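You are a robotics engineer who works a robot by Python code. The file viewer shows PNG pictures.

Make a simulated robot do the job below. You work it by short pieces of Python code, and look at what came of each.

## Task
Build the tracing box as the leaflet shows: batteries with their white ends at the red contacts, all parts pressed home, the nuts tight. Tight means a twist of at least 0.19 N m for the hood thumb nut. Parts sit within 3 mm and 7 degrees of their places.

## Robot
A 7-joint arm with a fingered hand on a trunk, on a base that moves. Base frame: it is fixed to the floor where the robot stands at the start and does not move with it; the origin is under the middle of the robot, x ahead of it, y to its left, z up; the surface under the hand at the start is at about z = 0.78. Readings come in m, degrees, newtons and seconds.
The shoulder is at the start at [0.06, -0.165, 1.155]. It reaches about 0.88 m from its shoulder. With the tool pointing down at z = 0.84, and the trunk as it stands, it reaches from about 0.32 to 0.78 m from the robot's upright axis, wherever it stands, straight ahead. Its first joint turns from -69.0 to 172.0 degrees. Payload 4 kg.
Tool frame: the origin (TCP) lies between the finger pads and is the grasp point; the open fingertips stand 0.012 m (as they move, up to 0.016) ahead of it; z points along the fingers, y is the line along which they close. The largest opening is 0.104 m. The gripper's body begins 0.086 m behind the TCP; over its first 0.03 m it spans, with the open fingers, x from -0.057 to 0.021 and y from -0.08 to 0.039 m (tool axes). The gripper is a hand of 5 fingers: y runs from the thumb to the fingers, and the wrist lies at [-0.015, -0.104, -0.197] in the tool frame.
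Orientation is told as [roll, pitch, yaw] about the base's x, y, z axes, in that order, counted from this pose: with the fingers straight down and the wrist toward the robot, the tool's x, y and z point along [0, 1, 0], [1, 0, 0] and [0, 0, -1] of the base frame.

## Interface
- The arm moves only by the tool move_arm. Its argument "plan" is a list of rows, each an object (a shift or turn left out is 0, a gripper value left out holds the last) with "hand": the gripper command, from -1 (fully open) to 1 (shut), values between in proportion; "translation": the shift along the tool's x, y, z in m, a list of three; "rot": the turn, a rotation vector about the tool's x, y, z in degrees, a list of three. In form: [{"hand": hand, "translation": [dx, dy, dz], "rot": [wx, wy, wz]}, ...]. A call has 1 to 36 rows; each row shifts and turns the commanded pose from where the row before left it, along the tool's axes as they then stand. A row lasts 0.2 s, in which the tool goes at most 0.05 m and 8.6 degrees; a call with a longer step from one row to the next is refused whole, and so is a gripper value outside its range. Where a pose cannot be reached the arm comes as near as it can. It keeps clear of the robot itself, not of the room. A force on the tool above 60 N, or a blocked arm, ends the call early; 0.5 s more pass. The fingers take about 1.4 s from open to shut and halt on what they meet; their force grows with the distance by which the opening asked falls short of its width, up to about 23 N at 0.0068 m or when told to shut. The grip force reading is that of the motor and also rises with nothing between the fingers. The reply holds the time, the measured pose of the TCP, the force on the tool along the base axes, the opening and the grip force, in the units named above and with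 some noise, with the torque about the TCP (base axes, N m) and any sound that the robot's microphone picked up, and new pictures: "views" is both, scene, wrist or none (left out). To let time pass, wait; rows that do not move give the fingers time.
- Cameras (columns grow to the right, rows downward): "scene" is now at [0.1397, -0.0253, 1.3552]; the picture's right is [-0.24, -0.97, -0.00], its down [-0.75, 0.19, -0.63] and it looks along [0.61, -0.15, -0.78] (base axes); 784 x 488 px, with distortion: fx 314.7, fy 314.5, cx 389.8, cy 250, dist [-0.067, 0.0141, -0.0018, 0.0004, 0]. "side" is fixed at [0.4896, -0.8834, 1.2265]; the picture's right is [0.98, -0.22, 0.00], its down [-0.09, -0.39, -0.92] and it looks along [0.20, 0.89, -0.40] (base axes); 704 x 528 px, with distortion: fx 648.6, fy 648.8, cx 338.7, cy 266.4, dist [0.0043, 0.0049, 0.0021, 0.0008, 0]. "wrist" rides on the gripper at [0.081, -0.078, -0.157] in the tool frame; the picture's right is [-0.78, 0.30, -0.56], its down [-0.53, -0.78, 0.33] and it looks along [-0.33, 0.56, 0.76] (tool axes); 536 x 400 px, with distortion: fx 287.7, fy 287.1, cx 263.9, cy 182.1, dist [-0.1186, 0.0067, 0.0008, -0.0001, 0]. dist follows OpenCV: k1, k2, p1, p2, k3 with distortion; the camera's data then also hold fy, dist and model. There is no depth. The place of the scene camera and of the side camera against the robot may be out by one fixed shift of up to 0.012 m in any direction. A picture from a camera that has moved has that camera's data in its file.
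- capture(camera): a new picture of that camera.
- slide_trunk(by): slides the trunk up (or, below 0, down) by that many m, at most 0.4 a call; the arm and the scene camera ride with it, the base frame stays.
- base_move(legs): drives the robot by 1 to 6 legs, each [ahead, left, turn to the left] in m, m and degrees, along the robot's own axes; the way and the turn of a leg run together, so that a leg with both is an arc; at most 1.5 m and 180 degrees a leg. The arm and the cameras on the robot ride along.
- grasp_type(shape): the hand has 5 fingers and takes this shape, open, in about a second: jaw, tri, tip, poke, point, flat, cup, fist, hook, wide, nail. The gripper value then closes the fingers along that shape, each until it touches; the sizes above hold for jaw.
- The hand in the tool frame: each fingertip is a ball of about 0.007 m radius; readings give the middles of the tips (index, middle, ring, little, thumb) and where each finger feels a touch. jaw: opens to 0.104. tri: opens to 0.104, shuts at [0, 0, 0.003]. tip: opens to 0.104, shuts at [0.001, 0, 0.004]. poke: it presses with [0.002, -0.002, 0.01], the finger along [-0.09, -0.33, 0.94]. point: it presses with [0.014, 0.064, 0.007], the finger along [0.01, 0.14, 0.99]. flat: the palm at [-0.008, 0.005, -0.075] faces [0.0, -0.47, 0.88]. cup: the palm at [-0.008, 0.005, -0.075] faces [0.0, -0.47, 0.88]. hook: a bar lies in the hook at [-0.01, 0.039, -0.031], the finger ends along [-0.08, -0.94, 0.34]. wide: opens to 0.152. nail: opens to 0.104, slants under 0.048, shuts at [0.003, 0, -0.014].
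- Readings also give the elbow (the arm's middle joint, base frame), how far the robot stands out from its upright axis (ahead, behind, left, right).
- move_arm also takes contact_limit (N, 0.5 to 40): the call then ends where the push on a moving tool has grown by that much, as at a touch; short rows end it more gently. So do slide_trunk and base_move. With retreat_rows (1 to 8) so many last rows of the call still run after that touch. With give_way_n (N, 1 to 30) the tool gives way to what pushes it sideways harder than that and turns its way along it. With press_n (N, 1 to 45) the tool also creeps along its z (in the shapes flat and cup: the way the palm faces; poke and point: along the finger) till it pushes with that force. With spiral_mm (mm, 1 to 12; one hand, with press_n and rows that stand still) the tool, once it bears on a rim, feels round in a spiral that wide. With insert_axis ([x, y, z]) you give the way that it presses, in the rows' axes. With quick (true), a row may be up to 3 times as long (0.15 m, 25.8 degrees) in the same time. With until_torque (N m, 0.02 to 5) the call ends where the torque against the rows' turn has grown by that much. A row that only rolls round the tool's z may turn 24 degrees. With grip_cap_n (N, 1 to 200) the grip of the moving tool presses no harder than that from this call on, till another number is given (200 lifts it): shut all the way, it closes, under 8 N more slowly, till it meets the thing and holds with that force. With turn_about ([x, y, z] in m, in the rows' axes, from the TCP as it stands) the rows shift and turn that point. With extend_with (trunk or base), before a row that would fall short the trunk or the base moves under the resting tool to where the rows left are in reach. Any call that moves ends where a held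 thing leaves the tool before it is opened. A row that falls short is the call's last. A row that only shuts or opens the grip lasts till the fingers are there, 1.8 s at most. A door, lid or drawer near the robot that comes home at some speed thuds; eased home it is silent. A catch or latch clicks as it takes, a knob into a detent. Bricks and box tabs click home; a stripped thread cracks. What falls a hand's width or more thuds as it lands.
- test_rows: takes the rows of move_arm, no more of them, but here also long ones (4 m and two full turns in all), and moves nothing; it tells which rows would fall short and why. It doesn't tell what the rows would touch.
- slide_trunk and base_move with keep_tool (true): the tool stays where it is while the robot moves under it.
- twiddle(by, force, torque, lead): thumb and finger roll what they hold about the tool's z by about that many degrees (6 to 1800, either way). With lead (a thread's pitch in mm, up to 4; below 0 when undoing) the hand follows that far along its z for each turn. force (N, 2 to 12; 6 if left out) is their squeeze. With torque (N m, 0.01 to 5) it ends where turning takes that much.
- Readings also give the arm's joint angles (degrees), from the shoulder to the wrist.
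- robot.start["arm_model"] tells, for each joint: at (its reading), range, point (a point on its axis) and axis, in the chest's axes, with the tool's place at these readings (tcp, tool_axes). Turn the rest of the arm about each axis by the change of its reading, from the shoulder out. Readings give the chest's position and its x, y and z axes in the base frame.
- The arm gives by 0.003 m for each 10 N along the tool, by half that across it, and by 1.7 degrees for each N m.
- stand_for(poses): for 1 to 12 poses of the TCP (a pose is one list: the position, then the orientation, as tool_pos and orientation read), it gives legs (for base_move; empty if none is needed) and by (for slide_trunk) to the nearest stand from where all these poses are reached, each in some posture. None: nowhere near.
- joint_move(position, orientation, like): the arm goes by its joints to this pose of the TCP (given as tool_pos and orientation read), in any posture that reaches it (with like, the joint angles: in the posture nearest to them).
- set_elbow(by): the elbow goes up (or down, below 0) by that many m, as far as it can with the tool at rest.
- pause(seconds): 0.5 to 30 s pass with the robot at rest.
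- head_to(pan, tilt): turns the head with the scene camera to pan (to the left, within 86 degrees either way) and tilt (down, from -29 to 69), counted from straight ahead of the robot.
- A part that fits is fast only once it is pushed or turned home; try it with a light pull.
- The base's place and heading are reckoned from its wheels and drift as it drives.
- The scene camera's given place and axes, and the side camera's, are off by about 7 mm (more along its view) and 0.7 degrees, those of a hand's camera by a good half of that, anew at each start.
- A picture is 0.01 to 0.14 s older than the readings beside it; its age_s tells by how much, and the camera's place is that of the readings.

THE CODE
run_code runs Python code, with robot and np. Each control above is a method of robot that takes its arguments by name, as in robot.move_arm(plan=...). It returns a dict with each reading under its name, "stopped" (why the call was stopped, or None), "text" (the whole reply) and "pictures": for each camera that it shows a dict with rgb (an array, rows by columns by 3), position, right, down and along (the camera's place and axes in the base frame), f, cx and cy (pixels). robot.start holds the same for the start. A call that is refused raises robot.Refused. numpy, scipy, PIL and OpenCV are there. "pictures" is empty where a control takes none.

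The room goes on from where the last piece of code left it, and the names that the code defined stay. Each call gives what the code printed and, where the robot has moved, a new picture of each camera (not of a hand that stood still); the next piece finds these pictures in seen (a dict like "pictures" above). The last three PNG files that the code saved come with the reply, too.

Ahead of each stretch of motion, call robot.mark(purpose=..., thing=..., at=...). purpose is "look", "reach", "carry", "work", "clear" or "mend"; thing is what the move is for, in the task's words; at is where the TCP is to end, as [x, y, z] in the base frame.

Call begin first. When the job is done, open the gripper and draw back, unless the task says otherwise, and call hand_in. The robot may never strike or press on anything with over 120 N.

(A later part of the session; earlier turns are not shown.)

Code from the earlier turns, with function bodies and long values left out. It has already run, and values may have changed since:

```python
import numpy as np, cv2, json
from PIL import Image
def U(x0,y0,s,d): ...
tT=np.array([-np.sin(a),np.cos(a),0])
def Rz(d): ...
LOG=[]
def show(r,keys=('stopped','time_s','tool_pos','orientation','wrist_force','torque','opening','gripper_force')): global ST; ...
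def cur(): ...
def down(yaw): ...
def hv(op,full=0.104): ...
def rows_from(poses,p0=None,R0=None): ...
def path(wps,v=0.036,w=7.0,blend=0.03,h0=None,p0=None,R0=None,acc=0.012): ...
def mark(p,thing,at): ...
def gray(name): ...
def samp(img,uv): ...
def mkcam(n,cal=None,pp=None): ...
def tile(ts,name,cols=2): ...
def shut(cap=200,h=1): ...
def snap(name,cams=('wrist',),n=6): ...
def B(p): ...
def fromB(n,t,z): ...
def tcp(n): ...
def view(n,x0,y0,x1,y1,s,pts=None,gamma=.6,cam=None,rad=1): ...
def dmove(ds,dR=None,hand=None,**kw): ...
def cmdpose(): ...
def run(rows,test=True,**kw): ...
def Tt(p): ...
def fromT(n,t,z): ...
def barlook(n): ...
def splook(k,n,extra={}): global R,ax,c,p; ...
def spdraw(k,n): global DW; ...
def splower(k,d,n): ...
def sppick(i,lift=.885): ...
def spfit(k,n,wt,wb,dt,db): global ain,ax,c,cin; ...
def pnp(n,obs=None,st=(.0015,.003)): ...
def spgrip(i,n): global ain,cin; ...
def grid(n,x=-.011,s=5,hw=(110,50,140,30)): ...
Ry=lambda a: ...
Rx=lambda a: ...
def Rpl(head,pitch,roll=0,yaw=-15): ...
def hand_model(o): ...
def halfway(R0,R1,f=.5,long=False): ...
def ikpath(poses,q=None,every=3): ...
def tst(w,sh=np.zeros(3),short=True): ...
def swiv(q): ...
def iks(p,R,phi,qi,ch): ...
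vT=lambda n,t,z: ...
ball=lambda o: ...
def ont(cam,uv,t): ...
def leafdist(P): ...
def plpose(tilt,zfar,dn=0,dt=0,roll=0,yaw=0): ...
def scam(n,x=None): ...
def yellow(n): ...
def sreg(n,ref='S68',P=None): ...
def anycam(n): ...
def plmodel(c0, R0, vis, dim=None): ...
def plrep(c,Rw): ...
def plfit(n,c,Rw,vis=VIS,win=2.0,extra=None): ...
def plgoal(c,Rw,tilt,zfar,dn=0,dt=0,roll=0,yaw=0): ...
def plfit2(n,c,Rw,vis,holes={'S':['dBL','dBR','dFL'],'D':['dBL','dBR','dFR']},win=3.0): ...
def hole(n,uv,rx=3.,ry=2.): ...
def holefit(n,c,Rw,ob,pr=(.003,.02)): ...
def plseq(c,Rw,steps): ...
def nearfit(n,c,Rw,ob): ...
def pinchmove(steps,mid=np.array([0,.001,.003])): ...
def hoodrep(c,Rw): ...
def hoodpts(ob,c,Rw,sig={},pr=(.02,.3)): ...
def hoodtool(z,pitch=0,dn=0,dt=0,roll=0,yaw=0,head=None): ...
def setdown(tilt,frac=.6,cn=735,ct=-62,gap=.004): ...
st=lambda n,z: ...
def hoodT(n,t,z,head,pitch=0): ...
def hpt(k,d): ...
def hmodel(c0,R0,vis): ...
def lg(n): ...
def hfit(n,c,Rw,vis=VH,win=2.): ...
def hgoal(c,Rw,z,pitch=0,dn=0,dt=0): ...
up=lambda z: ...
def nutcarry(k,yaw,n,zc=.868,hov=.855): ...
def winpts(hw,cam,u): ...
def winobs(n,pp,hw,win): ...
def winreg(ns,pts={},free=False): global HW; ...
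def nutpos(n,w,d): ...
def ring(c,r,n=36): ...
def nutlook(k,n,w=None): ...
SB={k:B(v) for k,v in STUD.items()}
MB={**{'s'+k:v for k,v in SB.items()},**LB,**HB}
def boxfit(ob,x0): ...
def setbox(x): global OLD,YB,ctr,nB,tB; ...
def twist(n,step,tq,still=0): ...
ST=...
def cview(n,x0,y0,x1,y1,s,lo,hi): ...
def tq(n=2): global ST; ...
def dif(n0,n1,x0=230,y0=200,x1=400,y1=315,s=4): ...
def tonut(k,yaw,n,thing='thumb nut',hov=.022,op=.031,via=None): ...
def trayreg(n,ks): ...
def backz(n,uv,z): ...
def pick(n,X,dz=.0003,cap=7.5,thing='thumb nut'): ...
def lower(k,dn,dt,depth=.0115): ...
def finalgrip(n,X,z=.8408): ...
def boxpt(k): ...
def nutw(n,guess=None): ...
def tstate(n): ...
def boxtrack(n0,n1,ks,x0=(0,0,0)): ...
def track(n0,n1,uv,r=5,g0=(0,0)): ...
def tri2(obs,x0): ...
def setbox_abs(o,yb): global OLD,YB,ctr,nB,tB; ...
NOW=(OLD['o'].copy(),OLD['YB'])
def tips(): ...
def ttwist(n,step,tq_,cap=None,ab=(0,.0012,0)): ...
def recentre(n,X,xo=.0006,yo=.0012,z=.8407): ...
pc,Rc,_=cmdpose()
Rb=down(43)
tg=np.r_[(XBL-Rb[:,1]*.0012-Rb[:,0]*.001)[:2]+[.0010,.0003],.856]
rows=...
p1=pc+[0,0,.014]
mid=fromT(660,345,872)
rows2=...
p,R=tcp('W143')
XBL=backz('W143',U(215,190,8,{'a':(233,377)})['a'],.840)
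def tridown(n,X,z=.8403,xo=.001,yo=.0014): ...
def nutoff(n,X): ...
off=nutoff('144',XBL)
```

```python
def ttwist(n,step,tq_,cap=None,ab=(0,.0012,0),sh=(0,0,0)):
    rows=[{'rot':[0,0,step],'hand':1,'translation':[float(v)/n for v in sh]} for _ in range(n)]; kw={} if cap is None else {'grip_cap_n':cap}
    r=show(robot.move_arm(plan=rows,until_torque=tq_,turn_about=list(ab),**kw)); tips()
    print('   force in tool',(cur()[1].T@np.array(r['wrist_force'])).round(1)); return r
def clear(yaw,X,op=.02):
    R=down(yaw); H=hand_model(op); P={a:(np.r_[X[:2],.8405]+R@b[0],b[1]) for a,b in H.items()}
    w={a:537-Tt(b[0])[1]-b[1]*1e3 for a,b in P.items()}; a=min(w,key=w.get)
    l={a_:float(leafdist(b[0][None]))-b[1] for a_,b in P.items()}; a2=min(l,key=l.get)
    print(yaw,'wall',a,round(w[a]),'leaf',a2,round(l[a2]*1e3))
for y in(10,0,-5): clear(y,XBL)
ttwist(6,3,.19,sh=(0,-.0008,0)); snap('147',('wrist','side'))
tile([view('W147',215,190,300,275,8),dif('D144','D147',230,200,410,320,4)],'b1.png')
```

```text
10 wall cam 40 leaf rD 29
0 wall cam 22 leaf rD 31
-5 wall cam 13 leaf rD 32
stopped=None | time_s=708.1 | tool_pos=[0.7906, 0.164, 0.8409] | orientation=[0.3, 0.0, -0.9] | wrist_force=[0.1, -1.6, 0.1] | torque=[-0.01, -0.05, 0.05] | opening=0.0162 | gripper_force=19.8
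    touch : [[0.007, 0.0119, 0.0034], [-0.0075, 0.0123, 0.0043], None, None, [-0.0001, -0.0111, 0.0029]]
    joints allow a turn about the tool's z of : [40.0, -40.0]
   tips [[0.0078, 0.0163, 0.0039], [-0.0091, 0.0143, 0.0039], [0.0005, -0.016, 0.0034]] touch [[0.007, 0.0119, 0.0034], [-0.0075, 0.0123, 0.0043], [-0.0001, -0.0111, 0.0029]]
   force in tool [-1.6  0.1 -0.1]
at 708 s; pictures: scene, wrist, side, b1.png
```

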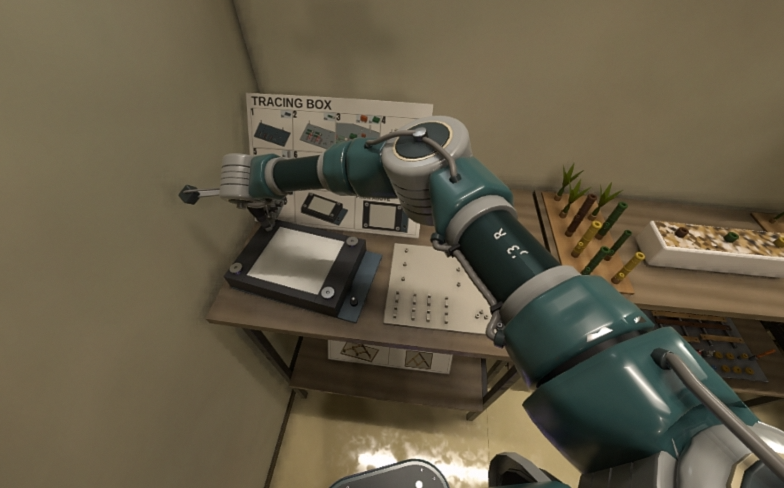

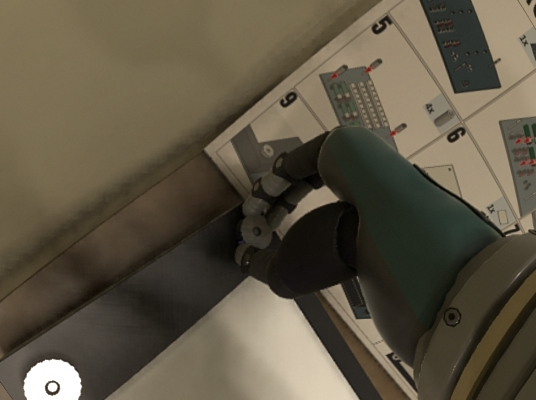

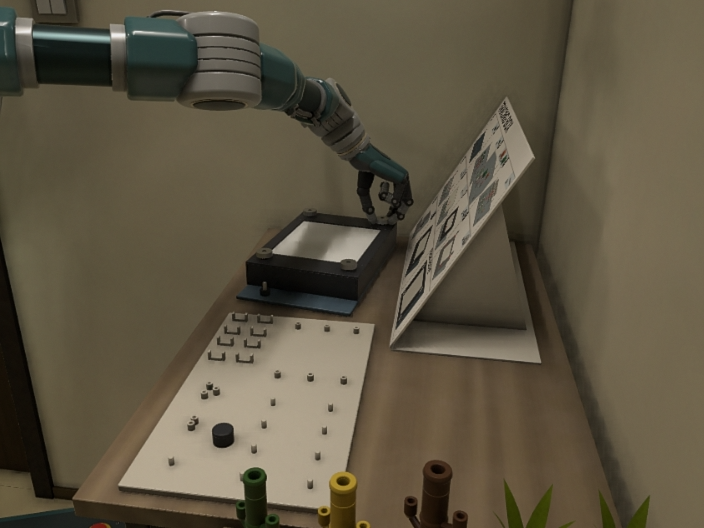

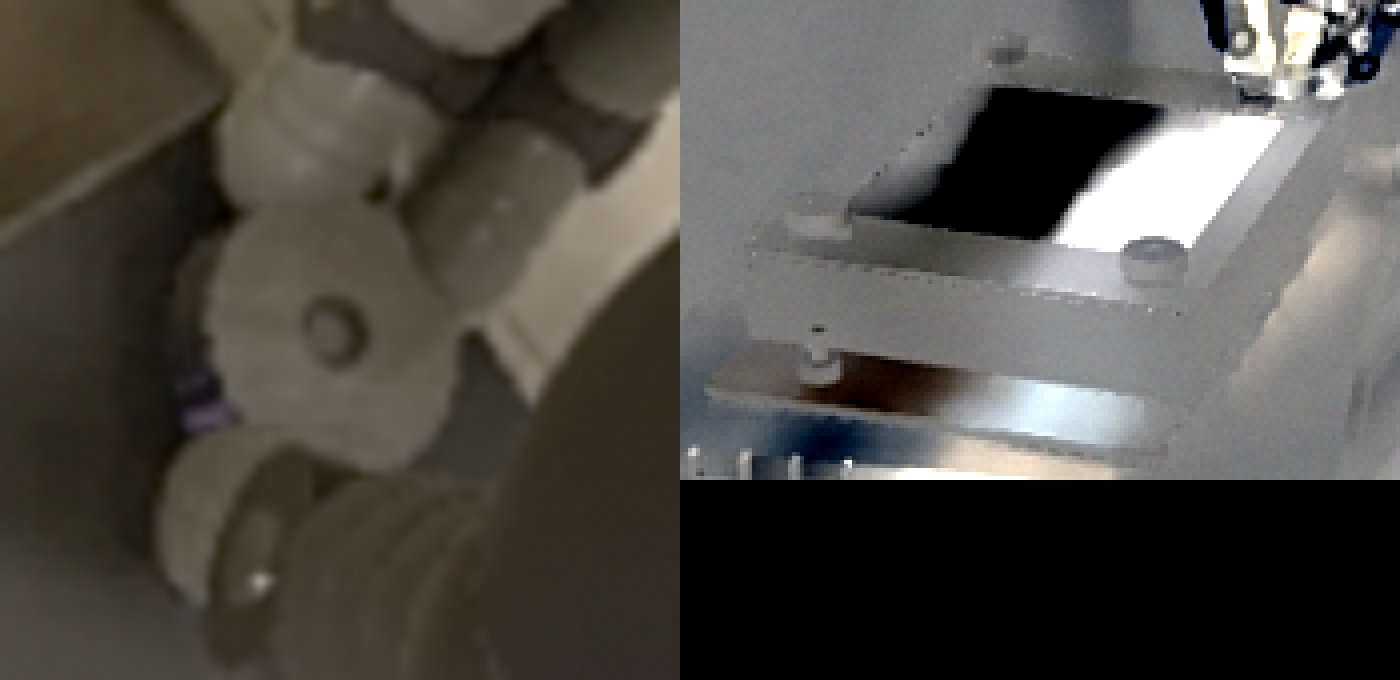

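```python
for l in LOG:
    t=l.get('text','')
    if l.get('time_s',0)>280 and any(w in t.lower() for w in('sound','crack','click','thud','heard')): print(l['time_s'],[s for s in t.split('\n') if any(w in s.lower() for w in('sound','crack','click','thud','heard'))])
print('earlier sounds',[(l['time_s'],[s for s in l.get('text','').split('\n') if 'click' in s.lower()]) for l in LOG if 'click' in l.get('text','').lower()][-3:])
def rebite(deg,op=.031,ab=(0,.0012,0)):
    mark('work','thumb nut',cur()[0])
    n=int(np.ceil(deg/9)); rows=[{'hand':hv(op)}]+[{'rot':[0,0,-deg/n]} for _ in range(n)]
    if deg/n>8.5: rows=[{'hand':hv(op)}]+[{'rot':[0,0,-deg/(n+1)]} for _ in range(n+1)]
    r=show(robot.move_arm(plan=rows,turn_about=list(ab))); return r
rebite(43); off=nutoff('148',XBL)
Image.fromarray(view('W148',215,190,300,275,8,pts=ring(XBL,.0123,24))).save('b1.png')
```

```text
earlier sounds []
stopped=None | time_s=710.9 | tool_pos=[0.7927, 0.164, 0.8397] | orientation=[0.2, -0.1, 42.1] | wrist_force=[0.4, 0.2, -0.5] | torque=[0.0, 0.0, 0.01] | opening=0.0313 | gripper_force=0.1
    joints allow a turn about the tool's z of : [80.0, 0.0]
W148 n [ 9  0 23  0] res [0.01, None, 0.0, None] pp [-1.7 -0.7 -0.5  0.2 -0.1  0.1] []
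tcp [ 69.44 100.97 839.16]
nut in tool [ 1.26  1.22 -0.83]
at 711 s; pictures: scene, wrist, side, b1.png
```

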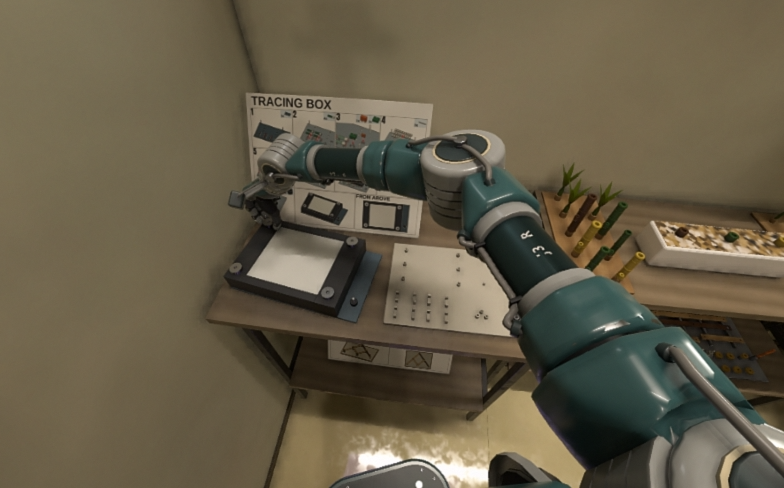

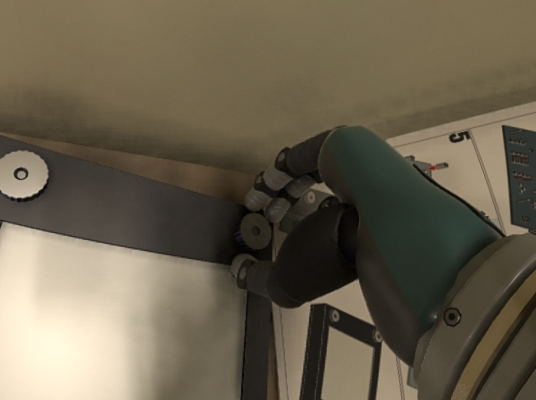

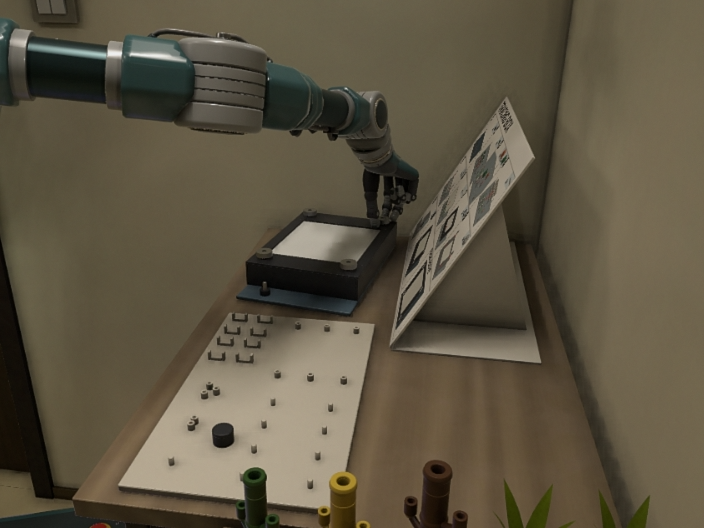

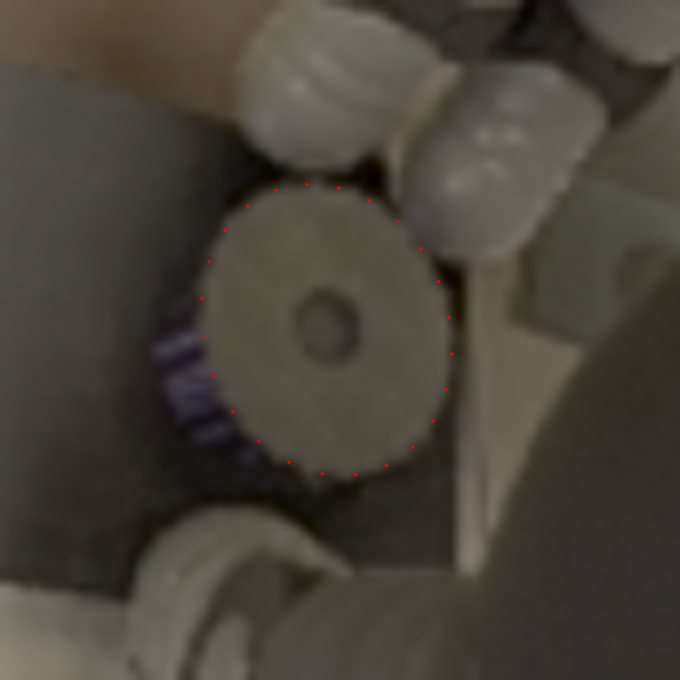

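```python
print(sorted({k for l in LOG for k in l})[:80])
r=show(robot.move_arm(plan=[{'translation':[0,0,-.0007],'hand':hv(.027)},{'hand':1}],grip_cap_n=20)); tips()
if ST['fingertips'][4][1]<-.0135: ttwist(8,3,.2)
snap('149',('wrist','side'))
tile([view('W149',215,190,300,275,8),dif('D144','D149',230,200,410,320,4)],'b1.png')
```

```text
['chest axes', 'chest position', 'elbow', 'fingers rolled', 'fingertips', 'gripper_force', 'head pan, tilt', 'heard', 'joint angles', "joints allow a turn about the tool's z of", 'mean force', 'opening', 'orientation', 'out of reach, approached as far as the arm can', 'robot x, y, heading', 'shape', 'stands out', 'stopped', 'stopped in row 10', 'stopped in row 11', 'stopped in row 16', 'stopped in row 17', 'stopped in row 5', 'stopped in row 6', 'stopped in row 7', 'stopped in row 8', 'strokes', 'text', 'time_s', 'tool_pos', 'torque', 'touch', 'trunk travel left (down, up)', 'wrist_force']
stopped=None | time_s=712.6 | tool_pos=[0.7923, 0.1636, 0.84] | orientation=[0.2, -0.1, 41.8] | wrist_force=[0.1, -0.6, -0.1] | torque=[0.03, -0.01, -0.02] | opening=0.0213 | gripper_force=15.6
    touch : [[0.0072, 0.0117, 0.0026], [-0.0069, 0.0119, 0.0022], None, None, [0.0005, -0.0112, 0.0019]]
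    joints allow a turn about the tool's z of : [80.0, 0.0]
   tips [[0.0093, 0.0172, 0.0031], [-0.0105, 0.016, 0.0032], [-0.0001, -0.0155, 0.0018]] touch [[0.0072, 0.0117, 0.0026], [-0.0069, 0.0119, 0.0022], [0.0005, -0.0112, 0.0019]]
stopped=None | time_s=714.7 | tool_pos=[0.7912, 0.1647, 0.8413] | orientation=[0.5, 0.1, 18.2] | wrist_force=[0.5, 0.3, -0.2] | torque=[-0.01, 0.02, 0.03] | opening=0.0182 | gripper_force=19.7
    touch : [[0.0058, 0.0123, 0.0042], [-0.0068, 0.012, 0.0032], None, None, [0.0002, -0.011, 0.0018]]
    joints allow a turn about the tool's z of : [60.0, -20.0]
   tips [[0.008, 0.0158, 0.0039], [-0.0083, 0.0159, 0.0034], [-0.0001, -0.0155, 0.0018]] touch [[0.0058, 0.0123, 0.0042], [-0.0068, 0.012, 0.0032], [0.0002, -0.011, 0.0018]]
   force in tool [0.1 0.6 0.2]
at 715 s; pictures: scene, wrist, side, b1.png
```

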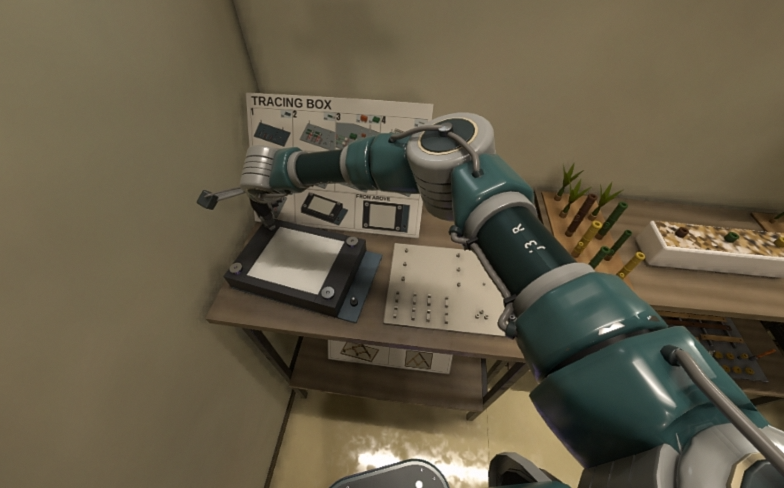

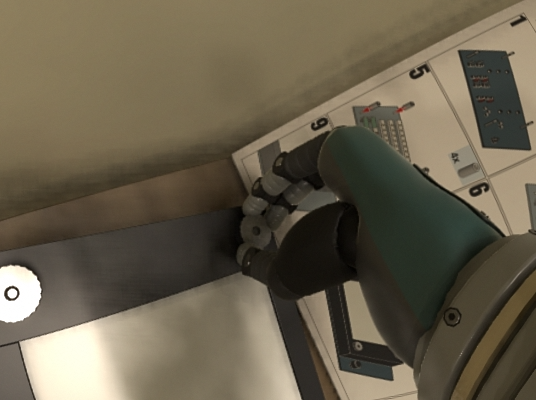

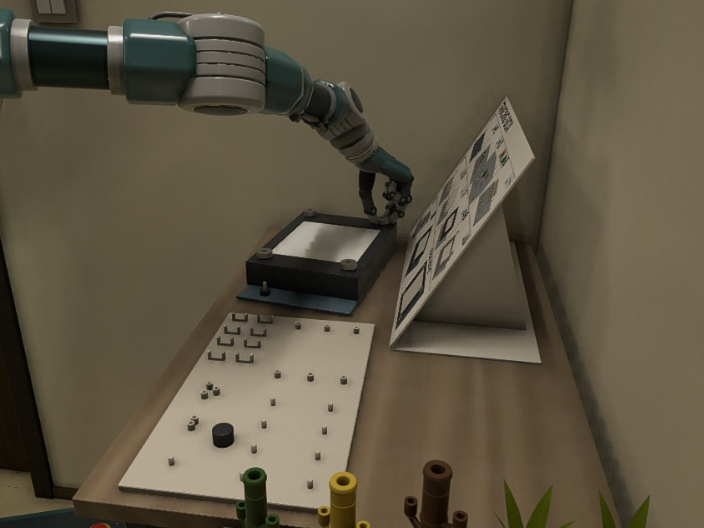

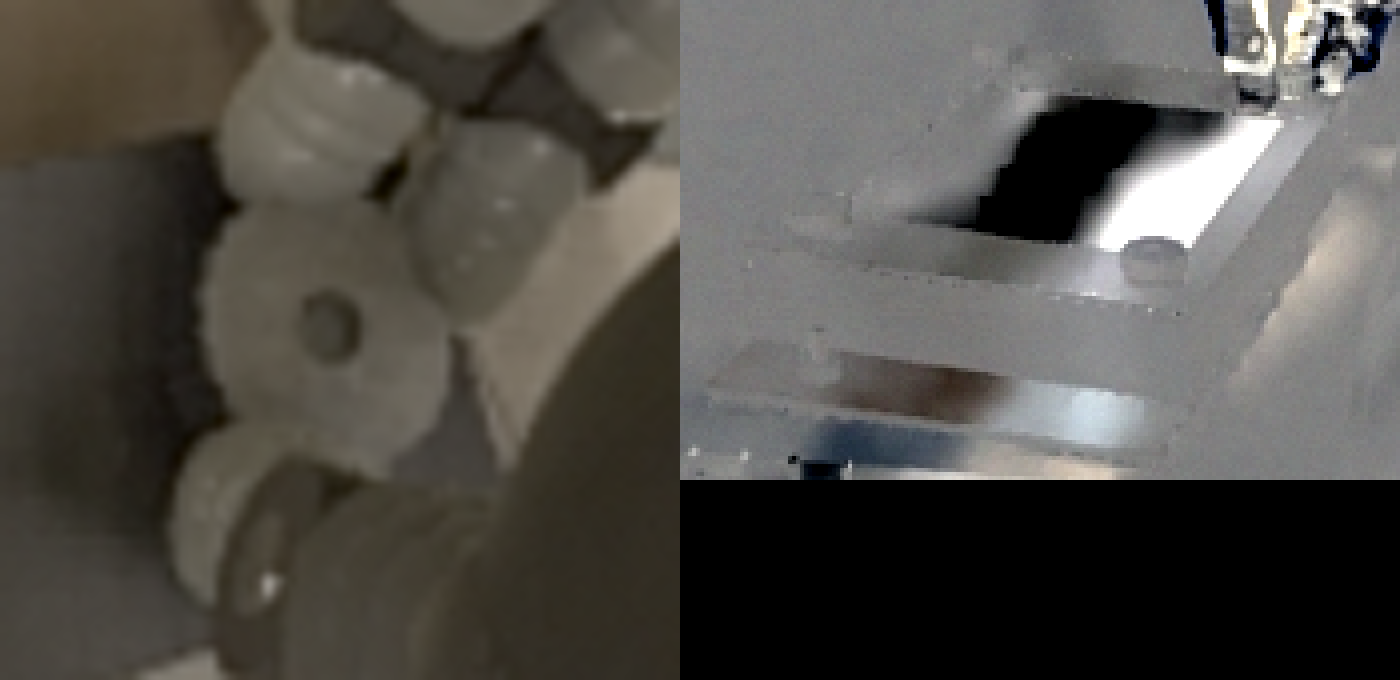

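```python
print([(l['time_s'],l['heard']) for l in LOG if 'heard' in l])
tl=[]
for n in('D109','D116','D123','D143'):
    a,b=(372,216) if n=='D109' else (383,219)
    tl.append(view(n,a-16,b-10,a+16,b+12,20,gamma=.5))
tile(tl,'b1.png',2)
tile([view('D123',294,202,326,224,20,gamma=.5),view('D143',294,202,326,224,20,gamma=.5),view('D143',249,241,281,263,20,gamma=.5),view('D143',332,253,364,275,20,gamma=.5)],'b2.png',2)
```

```text
[(22.4, 'snap'), (42.0, 'snap'), (54.9, 'snap'), (69.2, 'snap'), (83.3, 'snap'), (102.8, 'snap'), (123.9, 'snap'), (136.6, 'snap'), (149.6, 'snap')]
at 715 s; pictures: b1.png, b2.png
```

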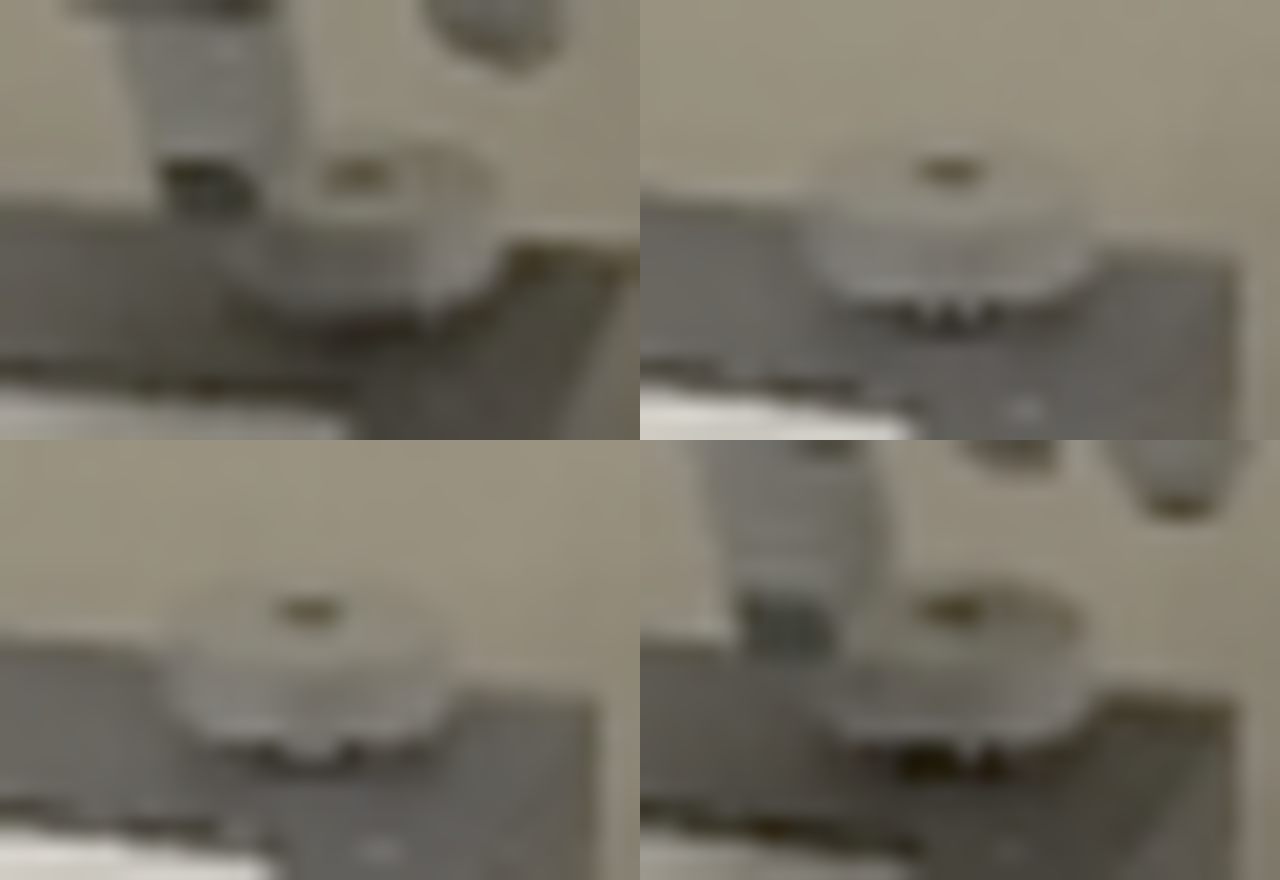

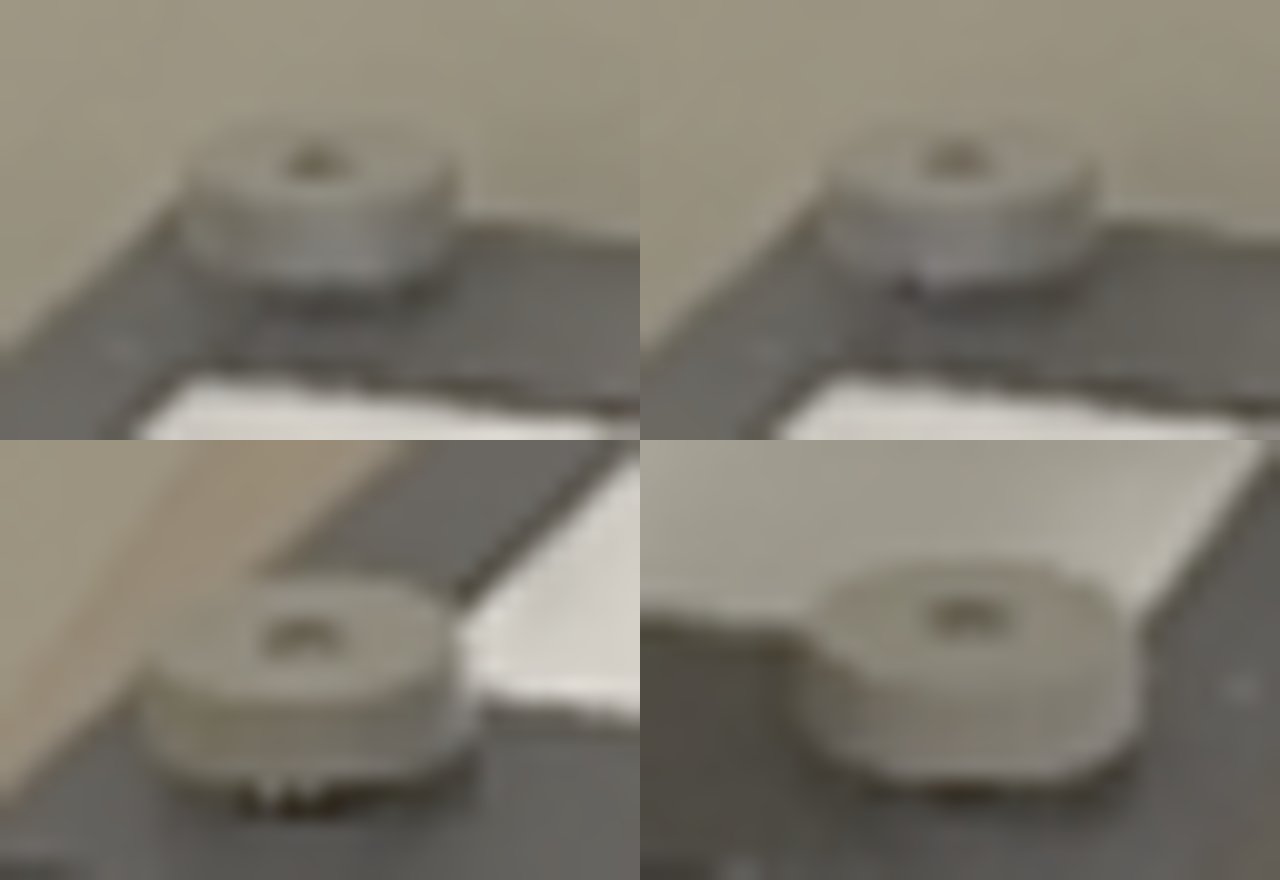

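```python
def hz(n,k,X0,frame=None):
    if frame: setbox_abs(*frame)
    c=mkcam(n); P=fromB(*X0,840); uv=c.proj(P)[0]; h=hole(n,uv,2.8,1.6); dz=(h[1]-uv[1])/((c.proj(P+[0,0,.001])[0]-uv)[1])
    # reference: far hood edge next to it
    G=gray(n); res=[]
    for nn in k:
        q=fromB(nn,MB['oBL'][1],828); e=c.proj(q)[0]; s=np.linspace(-3,3,61); vv=samp(G,np.c_[np.full(61,e[0]),e[1]+s]); g=-np.gradient(vv); g=np.clip(g-.3*g.max(),0,None); res.append((g*s).sum()/g.sum())
    if frame: setbox_abs(*NOW)
    print(n,'hole',h.round(2),'dz',round(dz,2),'edge px',np.round(res,2),'dz corrected',round(dz-np.mean(res)/((c.proj(P+[0,0,.001])[0]-uv)[1]),2))
hz('D123',(30,36,42,48),(68.4,102.6)); hz('D116',(30,36,42,48),(68.4,102.6)); hz('D143',(20,26,32),(68.4,102.6))
o1=np.array(fromT(663.,450.8,0))-Rz(-25.2606)@np.r_[SB['BL'][:2],0]*1e-3
hz('D109',(20,26,32),(68.4,102.6),(o1,-25.2606))
hz('D123',(-45,-39,-33),(-67.4,103.5)); hz('D143',(-45,-39,-33),(-67.4,103.5))
tile([view(n,a-14,b-14,a+14,b+14,16,gamma=.5) for n,a,b in(('W107',256,232),('W110',255,232),('W114',254,232),('W144',257,231),('W148',255,231),('W122',254,232),('W133',259,234),('W96',255,233))],'b1.png',4)
```

```text
D123 hole [382.04 217.16] dz 0.18 edge px [-0.17 -0.01  0.09 -0.12] dz corrected 0.09
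D116 hole [382.06 217.16] dz 0.19 edge px [-0.17 -0.25  0.1  -0.14] dz corrected -0.03
D143 hole [382.42 217.1 ] dz 0.29 edge px [-0.12  0.03 -0.11] dz corrected 0.17
D109 hole [373.48 214.34] dz -0.13 edge px [0.04 0.1  0.1 ] dz corrected 0.02
D123 hole [309.28 209.7 ] dz -0.88 edge px [ 0.07 -0.14  0.06] dz corrected -0.89
D143 hole [309.37 209.57] dz -0.62 edge px [ 0.06 -0.21  0.04] dz corrected -0.69
at 715 s; pictures: b1.png
```

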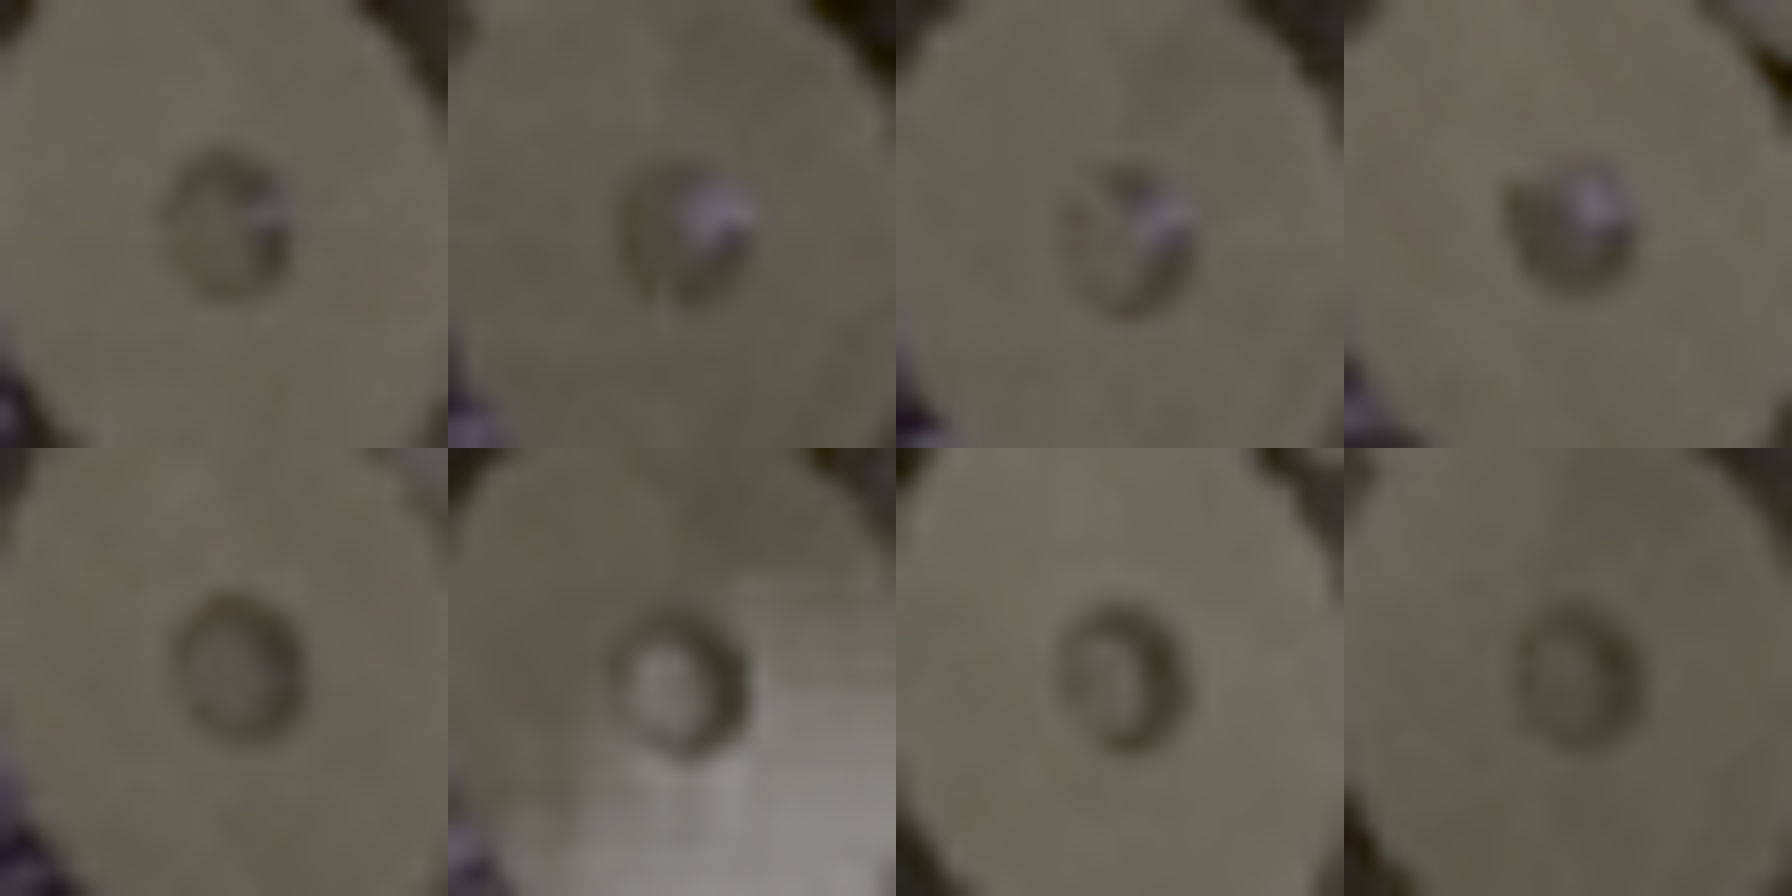

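```python
ttwist(6,3,.19); snap('150',('wrist','side'))
tile([view('W150',215,190,300,275,8),dif('D144','D150',230,200,410,320,4)],'b1.png')
```

```text
stopped=None | time_s=716.3 | tool_pos=[0.7914, 0.1649, 0.8413] | orientation=[0.4, 0.1, 0.1] | wrist_force=[-1.6, -1.0, 0.1] | torque=[-0.02, -0.03, 0.01] | opening=0.0173 | gripper_force=19.7
    touch : [[0.0072, 0.0116, 0.0047], [-0.0066, 0.0109, 0.003], None, None, [0.0016, -0.0109, 0.0029]]
    joints allow a turn about the tool's z of : [40.0, -40.0]
   tips [[0.0092, 0.0157, 0.0039], [-0.0083, 0.0159, 0.0034], [-0.0001, -0.0155, 0.0018]] touch [[0.0072, 0.0116, 0.0047], [-0.0066, 0.0109, 0.003], [0.0016, -0.0109, 0.0029]]
   force in tool [-1.  -1.6 -0.1]
at 716 s; pictures: scene, wrist, side, b1.png
```

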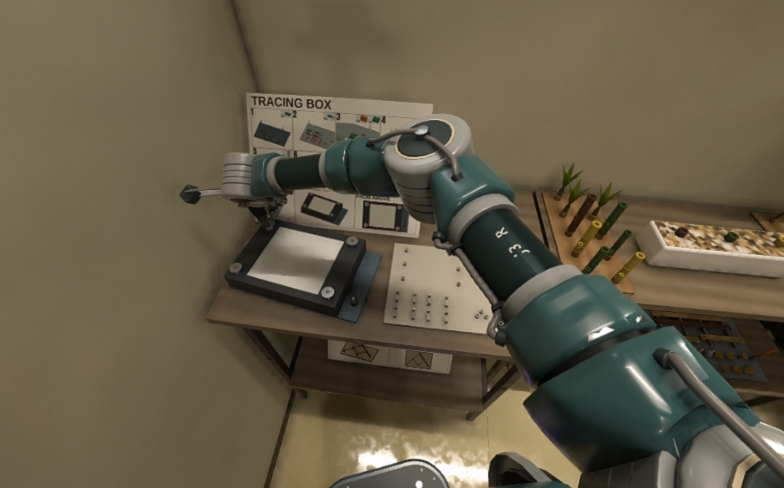

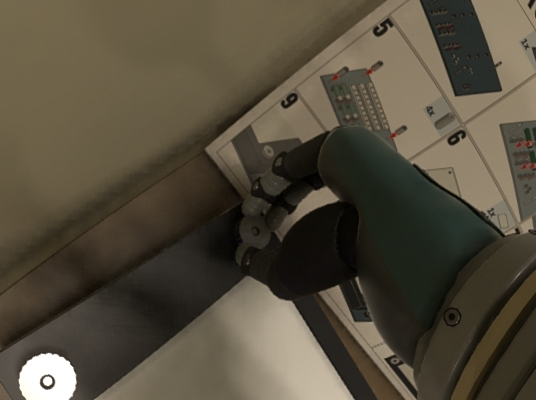

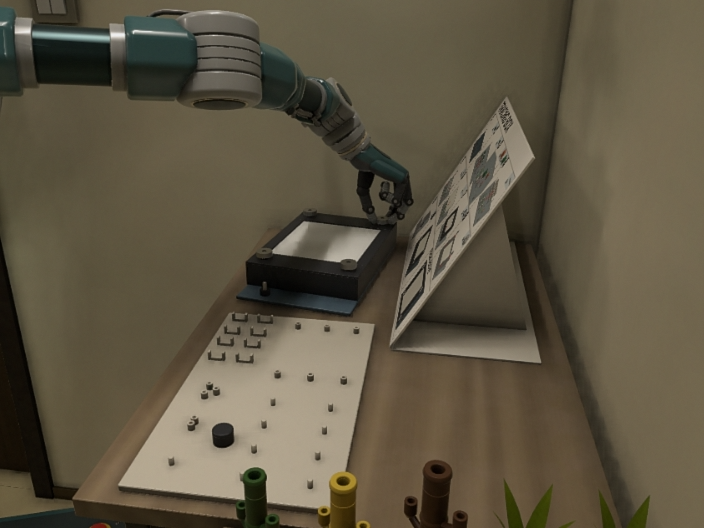

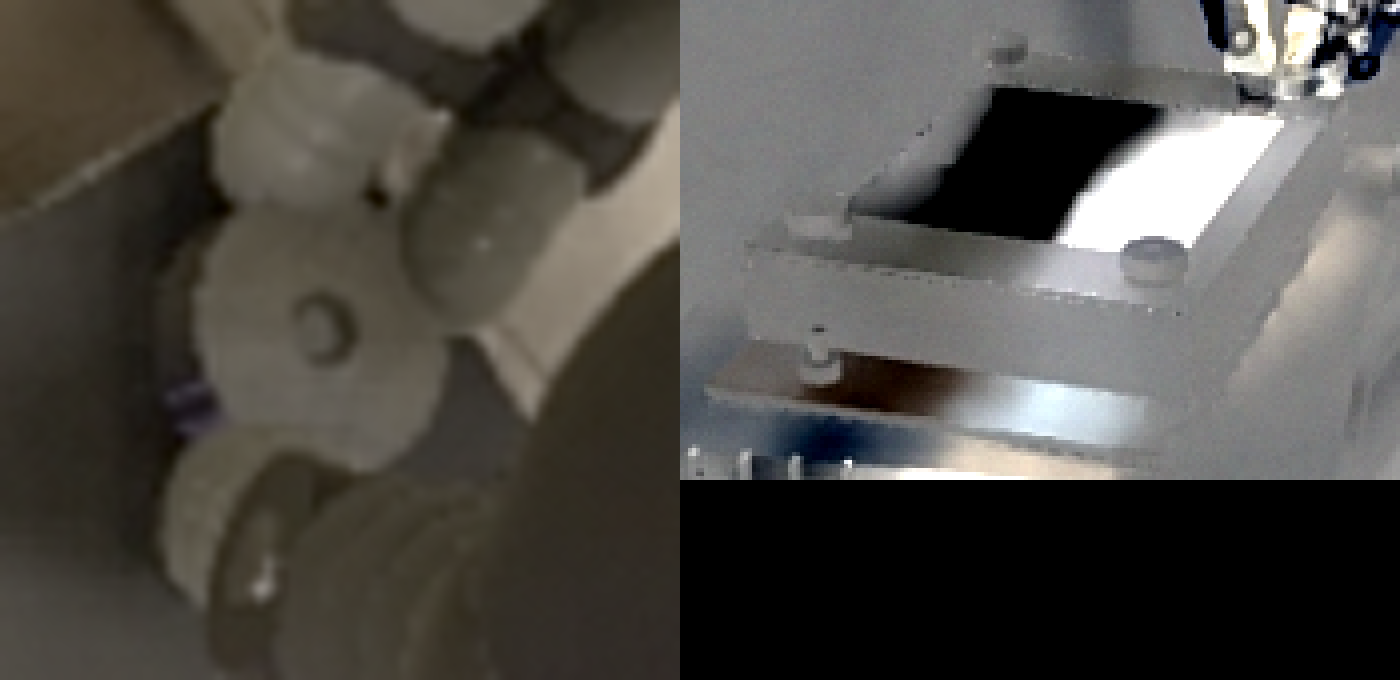

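```python
CNT=[150]
def nn():
    CNT[0]+=1; return str(CNT[0])
def bite(X,y0=42,y1=0,tq_=.1,cap=20):
    rebite(y0-ST['orientation'][2]); n=nn(); off=nutoff(n,X)
    if ST['stopped'] or abs(off[0]-.8)>1.8 or abs(off[1]-1.3)>2 or off[2]<-1.6: print('off centre'); return False
    r=show(robot.move_arm(plan=[{'hand':1}],grip_cap_n=cap)); tips()
    if ST['fingertips'][4][1]>-.0135: return False
    k=int(round((ST['orientation'][2]-y1)/3.5)); ttwist(k,3.5,tq_)
    return not ST['stopped'] and ST['torque'][2]<.08 and abs(ST['fingertips'][4][0])<.003
for i in range(3):
    if not bite(XBL): break
n=nn(); snap(n,('wrist','side'))
tile([view('W'+n,215,190,300,275,8),dif('D144','D'+n,230,200,410,320,4)],'b1.png')
```

```text
stopped=None | time_s=718.9 | tool_pos=[0.7924, 0.1644, 0.8412] | orientation=[0.4, -0.3, 42.2] | wrist_force=[-0.8, -0.5, -0.3] | torque=[-0.02, 0.01, -0.04] | opening=0.0314 | gripper_force=0.0
    joints allow a turn about the tool's z of : [80.0, 0.0]
W151 n [ 9  0 23  0] res [-0.01, None, -0.0, None] pp [-1.7 -0.9 -0.5  0.1  0.4 -2.2] []
tcp [ 69.07 100.97 840.68]
nut in tool [0.9  1.33 0.7 ]
stopped=None | time_s=720.4 | tool_pos=[0.7926, 0.164, 0.8415] | orientation=[0.4, -0.5, 42.0] | wrist_force=[2.5, 0.8, 0.0] | torque=[0.06, -0.01, -0.05] | opening=0.0153 | gripper_force=20.3
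    mean force : [0.81, 0.29, -0.05]
    touch : [[0.0081, 0.012, 0.0041], [-0.0053, 0.0107, 0.0035], None, None, [0.0007, -0.0112, 0.0035]]
    joints allow a turn about the tool's z of : [80.0, 0.0]
   tips [[0.0101, 0.0147, 0.004], [-0.0082, 0.0151, 0.0046], [0.0001, -0.0153, 0.0039]] touch [[0.0081, 0.012, 0.0041], [-0.0053, 0.0107, 0.0035], [0.0007, -0.0112, 0.0035]]
stopped=stopped in row 12: the torque grew by the amount asked; the commanded pose is now the measured one | time_s=724.9 | tool_pos=[0.792, 0.1647, 0.8414] | orientation=[0.4, -0.2, 3.9] | wrist_force=[-0.2, -1.1, 0.4] | torque=[0.01, 0.0, 0.08] | opening=0.0158 | gripper_force=19.5
    touch : [[0.0066, 0.0124, 0.0034], [-0.0066, 0.0111, 0.003], None, None, [0.0012, -0.0111, 0.002]]
    joints allow a turn about the tool's z of : [50.0, -40.0]
    stopped in row 12 : the torque grew by the amount asked; the commanded pose is now the measured one
   tips [[0.0084, 0.0153, 0.0038], [-0.0087, 0.0153, 0.0037], [-0.0001, -0.016, 0.0023]] touch [[0.0066, 0.0124, 0.0034], [-0.0066, 0.0111, 0.003], [0.0012, -0.0111, 0.002]]
   force in tool [-1.1 -0.3 -0.4]
at 725 s; pictures: scene, wrist, side, b1.png
```

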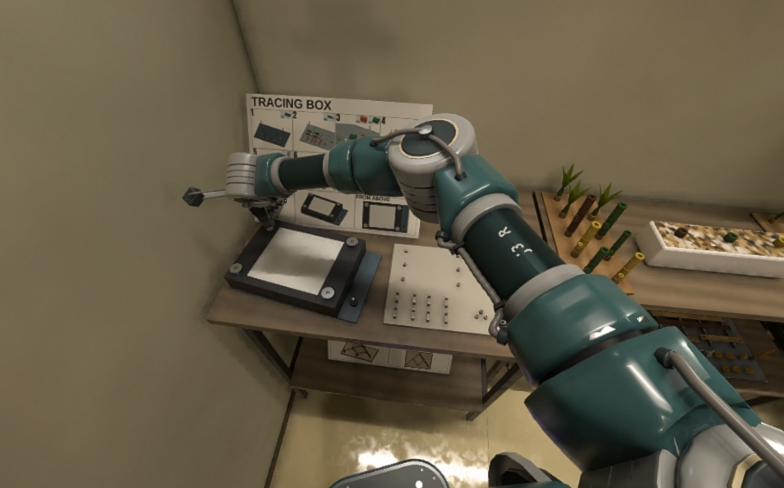

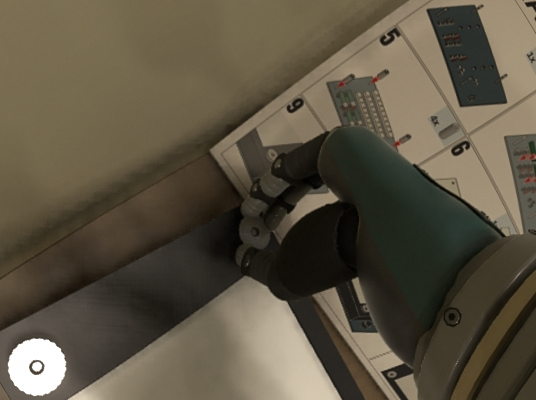

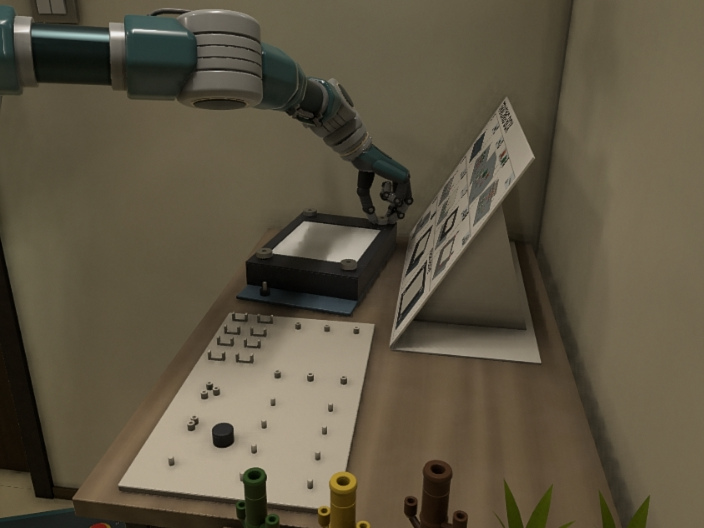

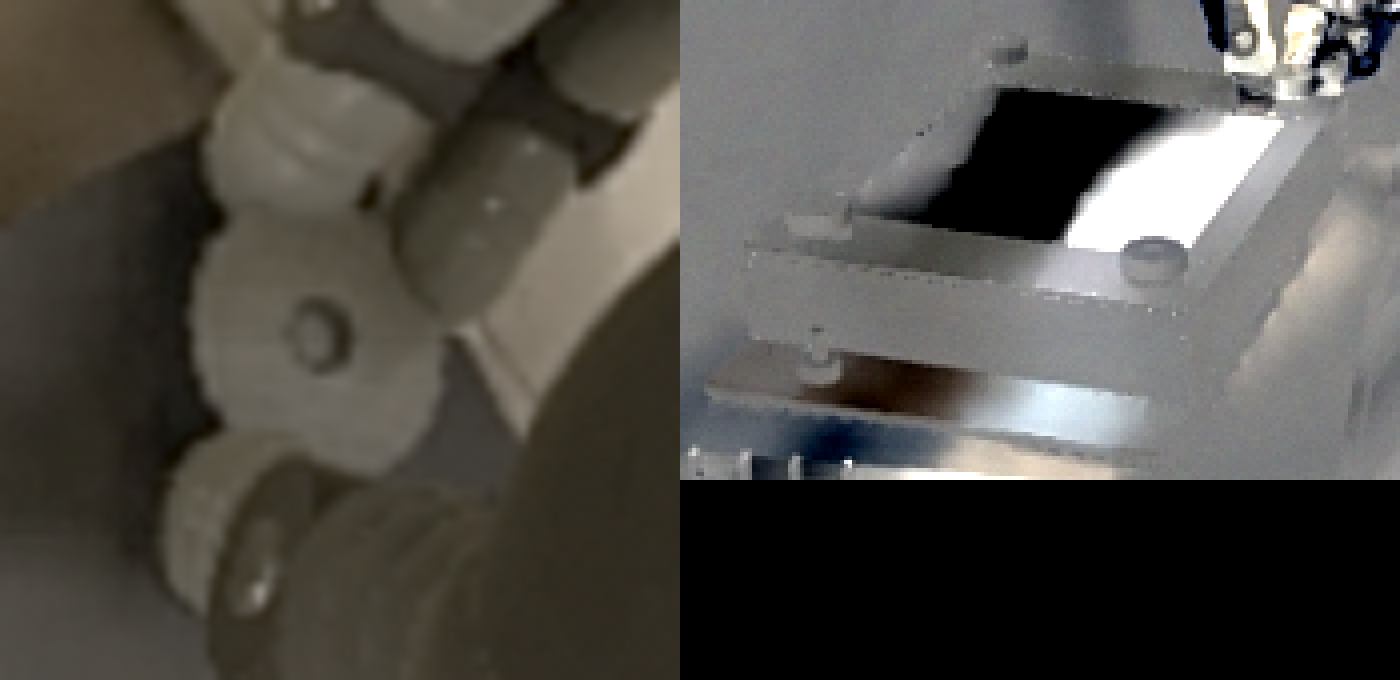

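```python
rebite(42-ST['orientation'][2]); off=nutoff(nn(),XBL)
if abs(off[0]-.8)<1.6 and abs(off[1]-1.3)<2 and off[2]>-1.6:
    r=show(robot.move_arm(plan=[{'hand':1}],grip_cap_n=20)); tips()
    if ST['fingertips'][4][1]<-.0135: ttwist(9,2.5,.22)
n=nn(); snap(n,('wrist','side'))
tile([view('W'+n,215,190,300,275,8),dif('D144','D'+n,230,200,410,320,4)],'b1.png')
```

```text
stopped=None | time_s=727.6 | tool_pos=[0.7927, 0.1642, 0.8416] | orientation=[0.3, -0.3, 42.0] | wrist_force=[-0.6, -0.6, -0.7] | torque=[-0.02, -0.03, 0.0] | opening=0.0335 | gripper_force=0.1
    joints allow a turn about the tool's z of : [80.0, 0.0]
W153 n [ 9  0 23  0] res [-0.02, None, 0.03, None] pp [-1.7 -0.7 -0.5  0.2 -0.2  0.5] []
tcp [ 69.27 101.12 841.05]
nut in tool [1.05 1.12 1.07]
stopped=None | time_s=729.3 | tool_pos=[0.7914, 0.1646, 0.8406] | orientation=[0.2, -0.3, 41.8] | wrist_force=[0.3, -1.1, 0.3] | torque=[-0.06, 0.01, -0.03] | opening=0.0177 | gripper_force=19.1
    mean force : [0.56, -0.22, 0.14]
    touch : [[0.0077, 0.0119, 0.0031], [-0.0053, 0.011, 0.0038], None, None, [-0.0002, -0.0113, 0.0026]]
    joints allow a turn about the tool's z of : [80.0, 0.0]
   tips [[0.0086, 0.0162, 0.0027], [-0.0087, 0.0142, 0.0041], [0.0009, -0.0155, 0.0032]] touch [[0.0077, 0.0119, 0.0031], [-0.0053, 0.011, 0.0038], [-0.0002, -0.0113, 0.0026]]
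stopped=None | time_s=732.2 | tool_pos=[0.792, 0.1626, 0.8409] | orientation=[0.3, -0.5, 19.6] | wrist_force=[1.4, -1.7, 0.3] | torque=[0.02, -0.03, 0.12] | opening=0.0148 | gripper_force=19.9
    touch : [[0.0074, 0.0117, 0.0032], [-0.0072, 0.0103, 0.0036], None, None, [-0.0008, -0.01, 0.0034]]
    joints allow a turn about the tool's z of : [60.0, -20.0]
   tips [[0.0083, 0.015, 0.003], [-0.0087, 0.0142, 0.0041], [-0.0006, -0.0154, 0.0032]] touch [[0.0074, 0.0117, 0.0032], [-0.0072, 0.0103, 0.0036], [-0.0008, -0.01, 0.0034]]
   force in tool [-2.1  0.8 -0.3]
at 732 s; pictures: scene, wrist, side, b1.png
```

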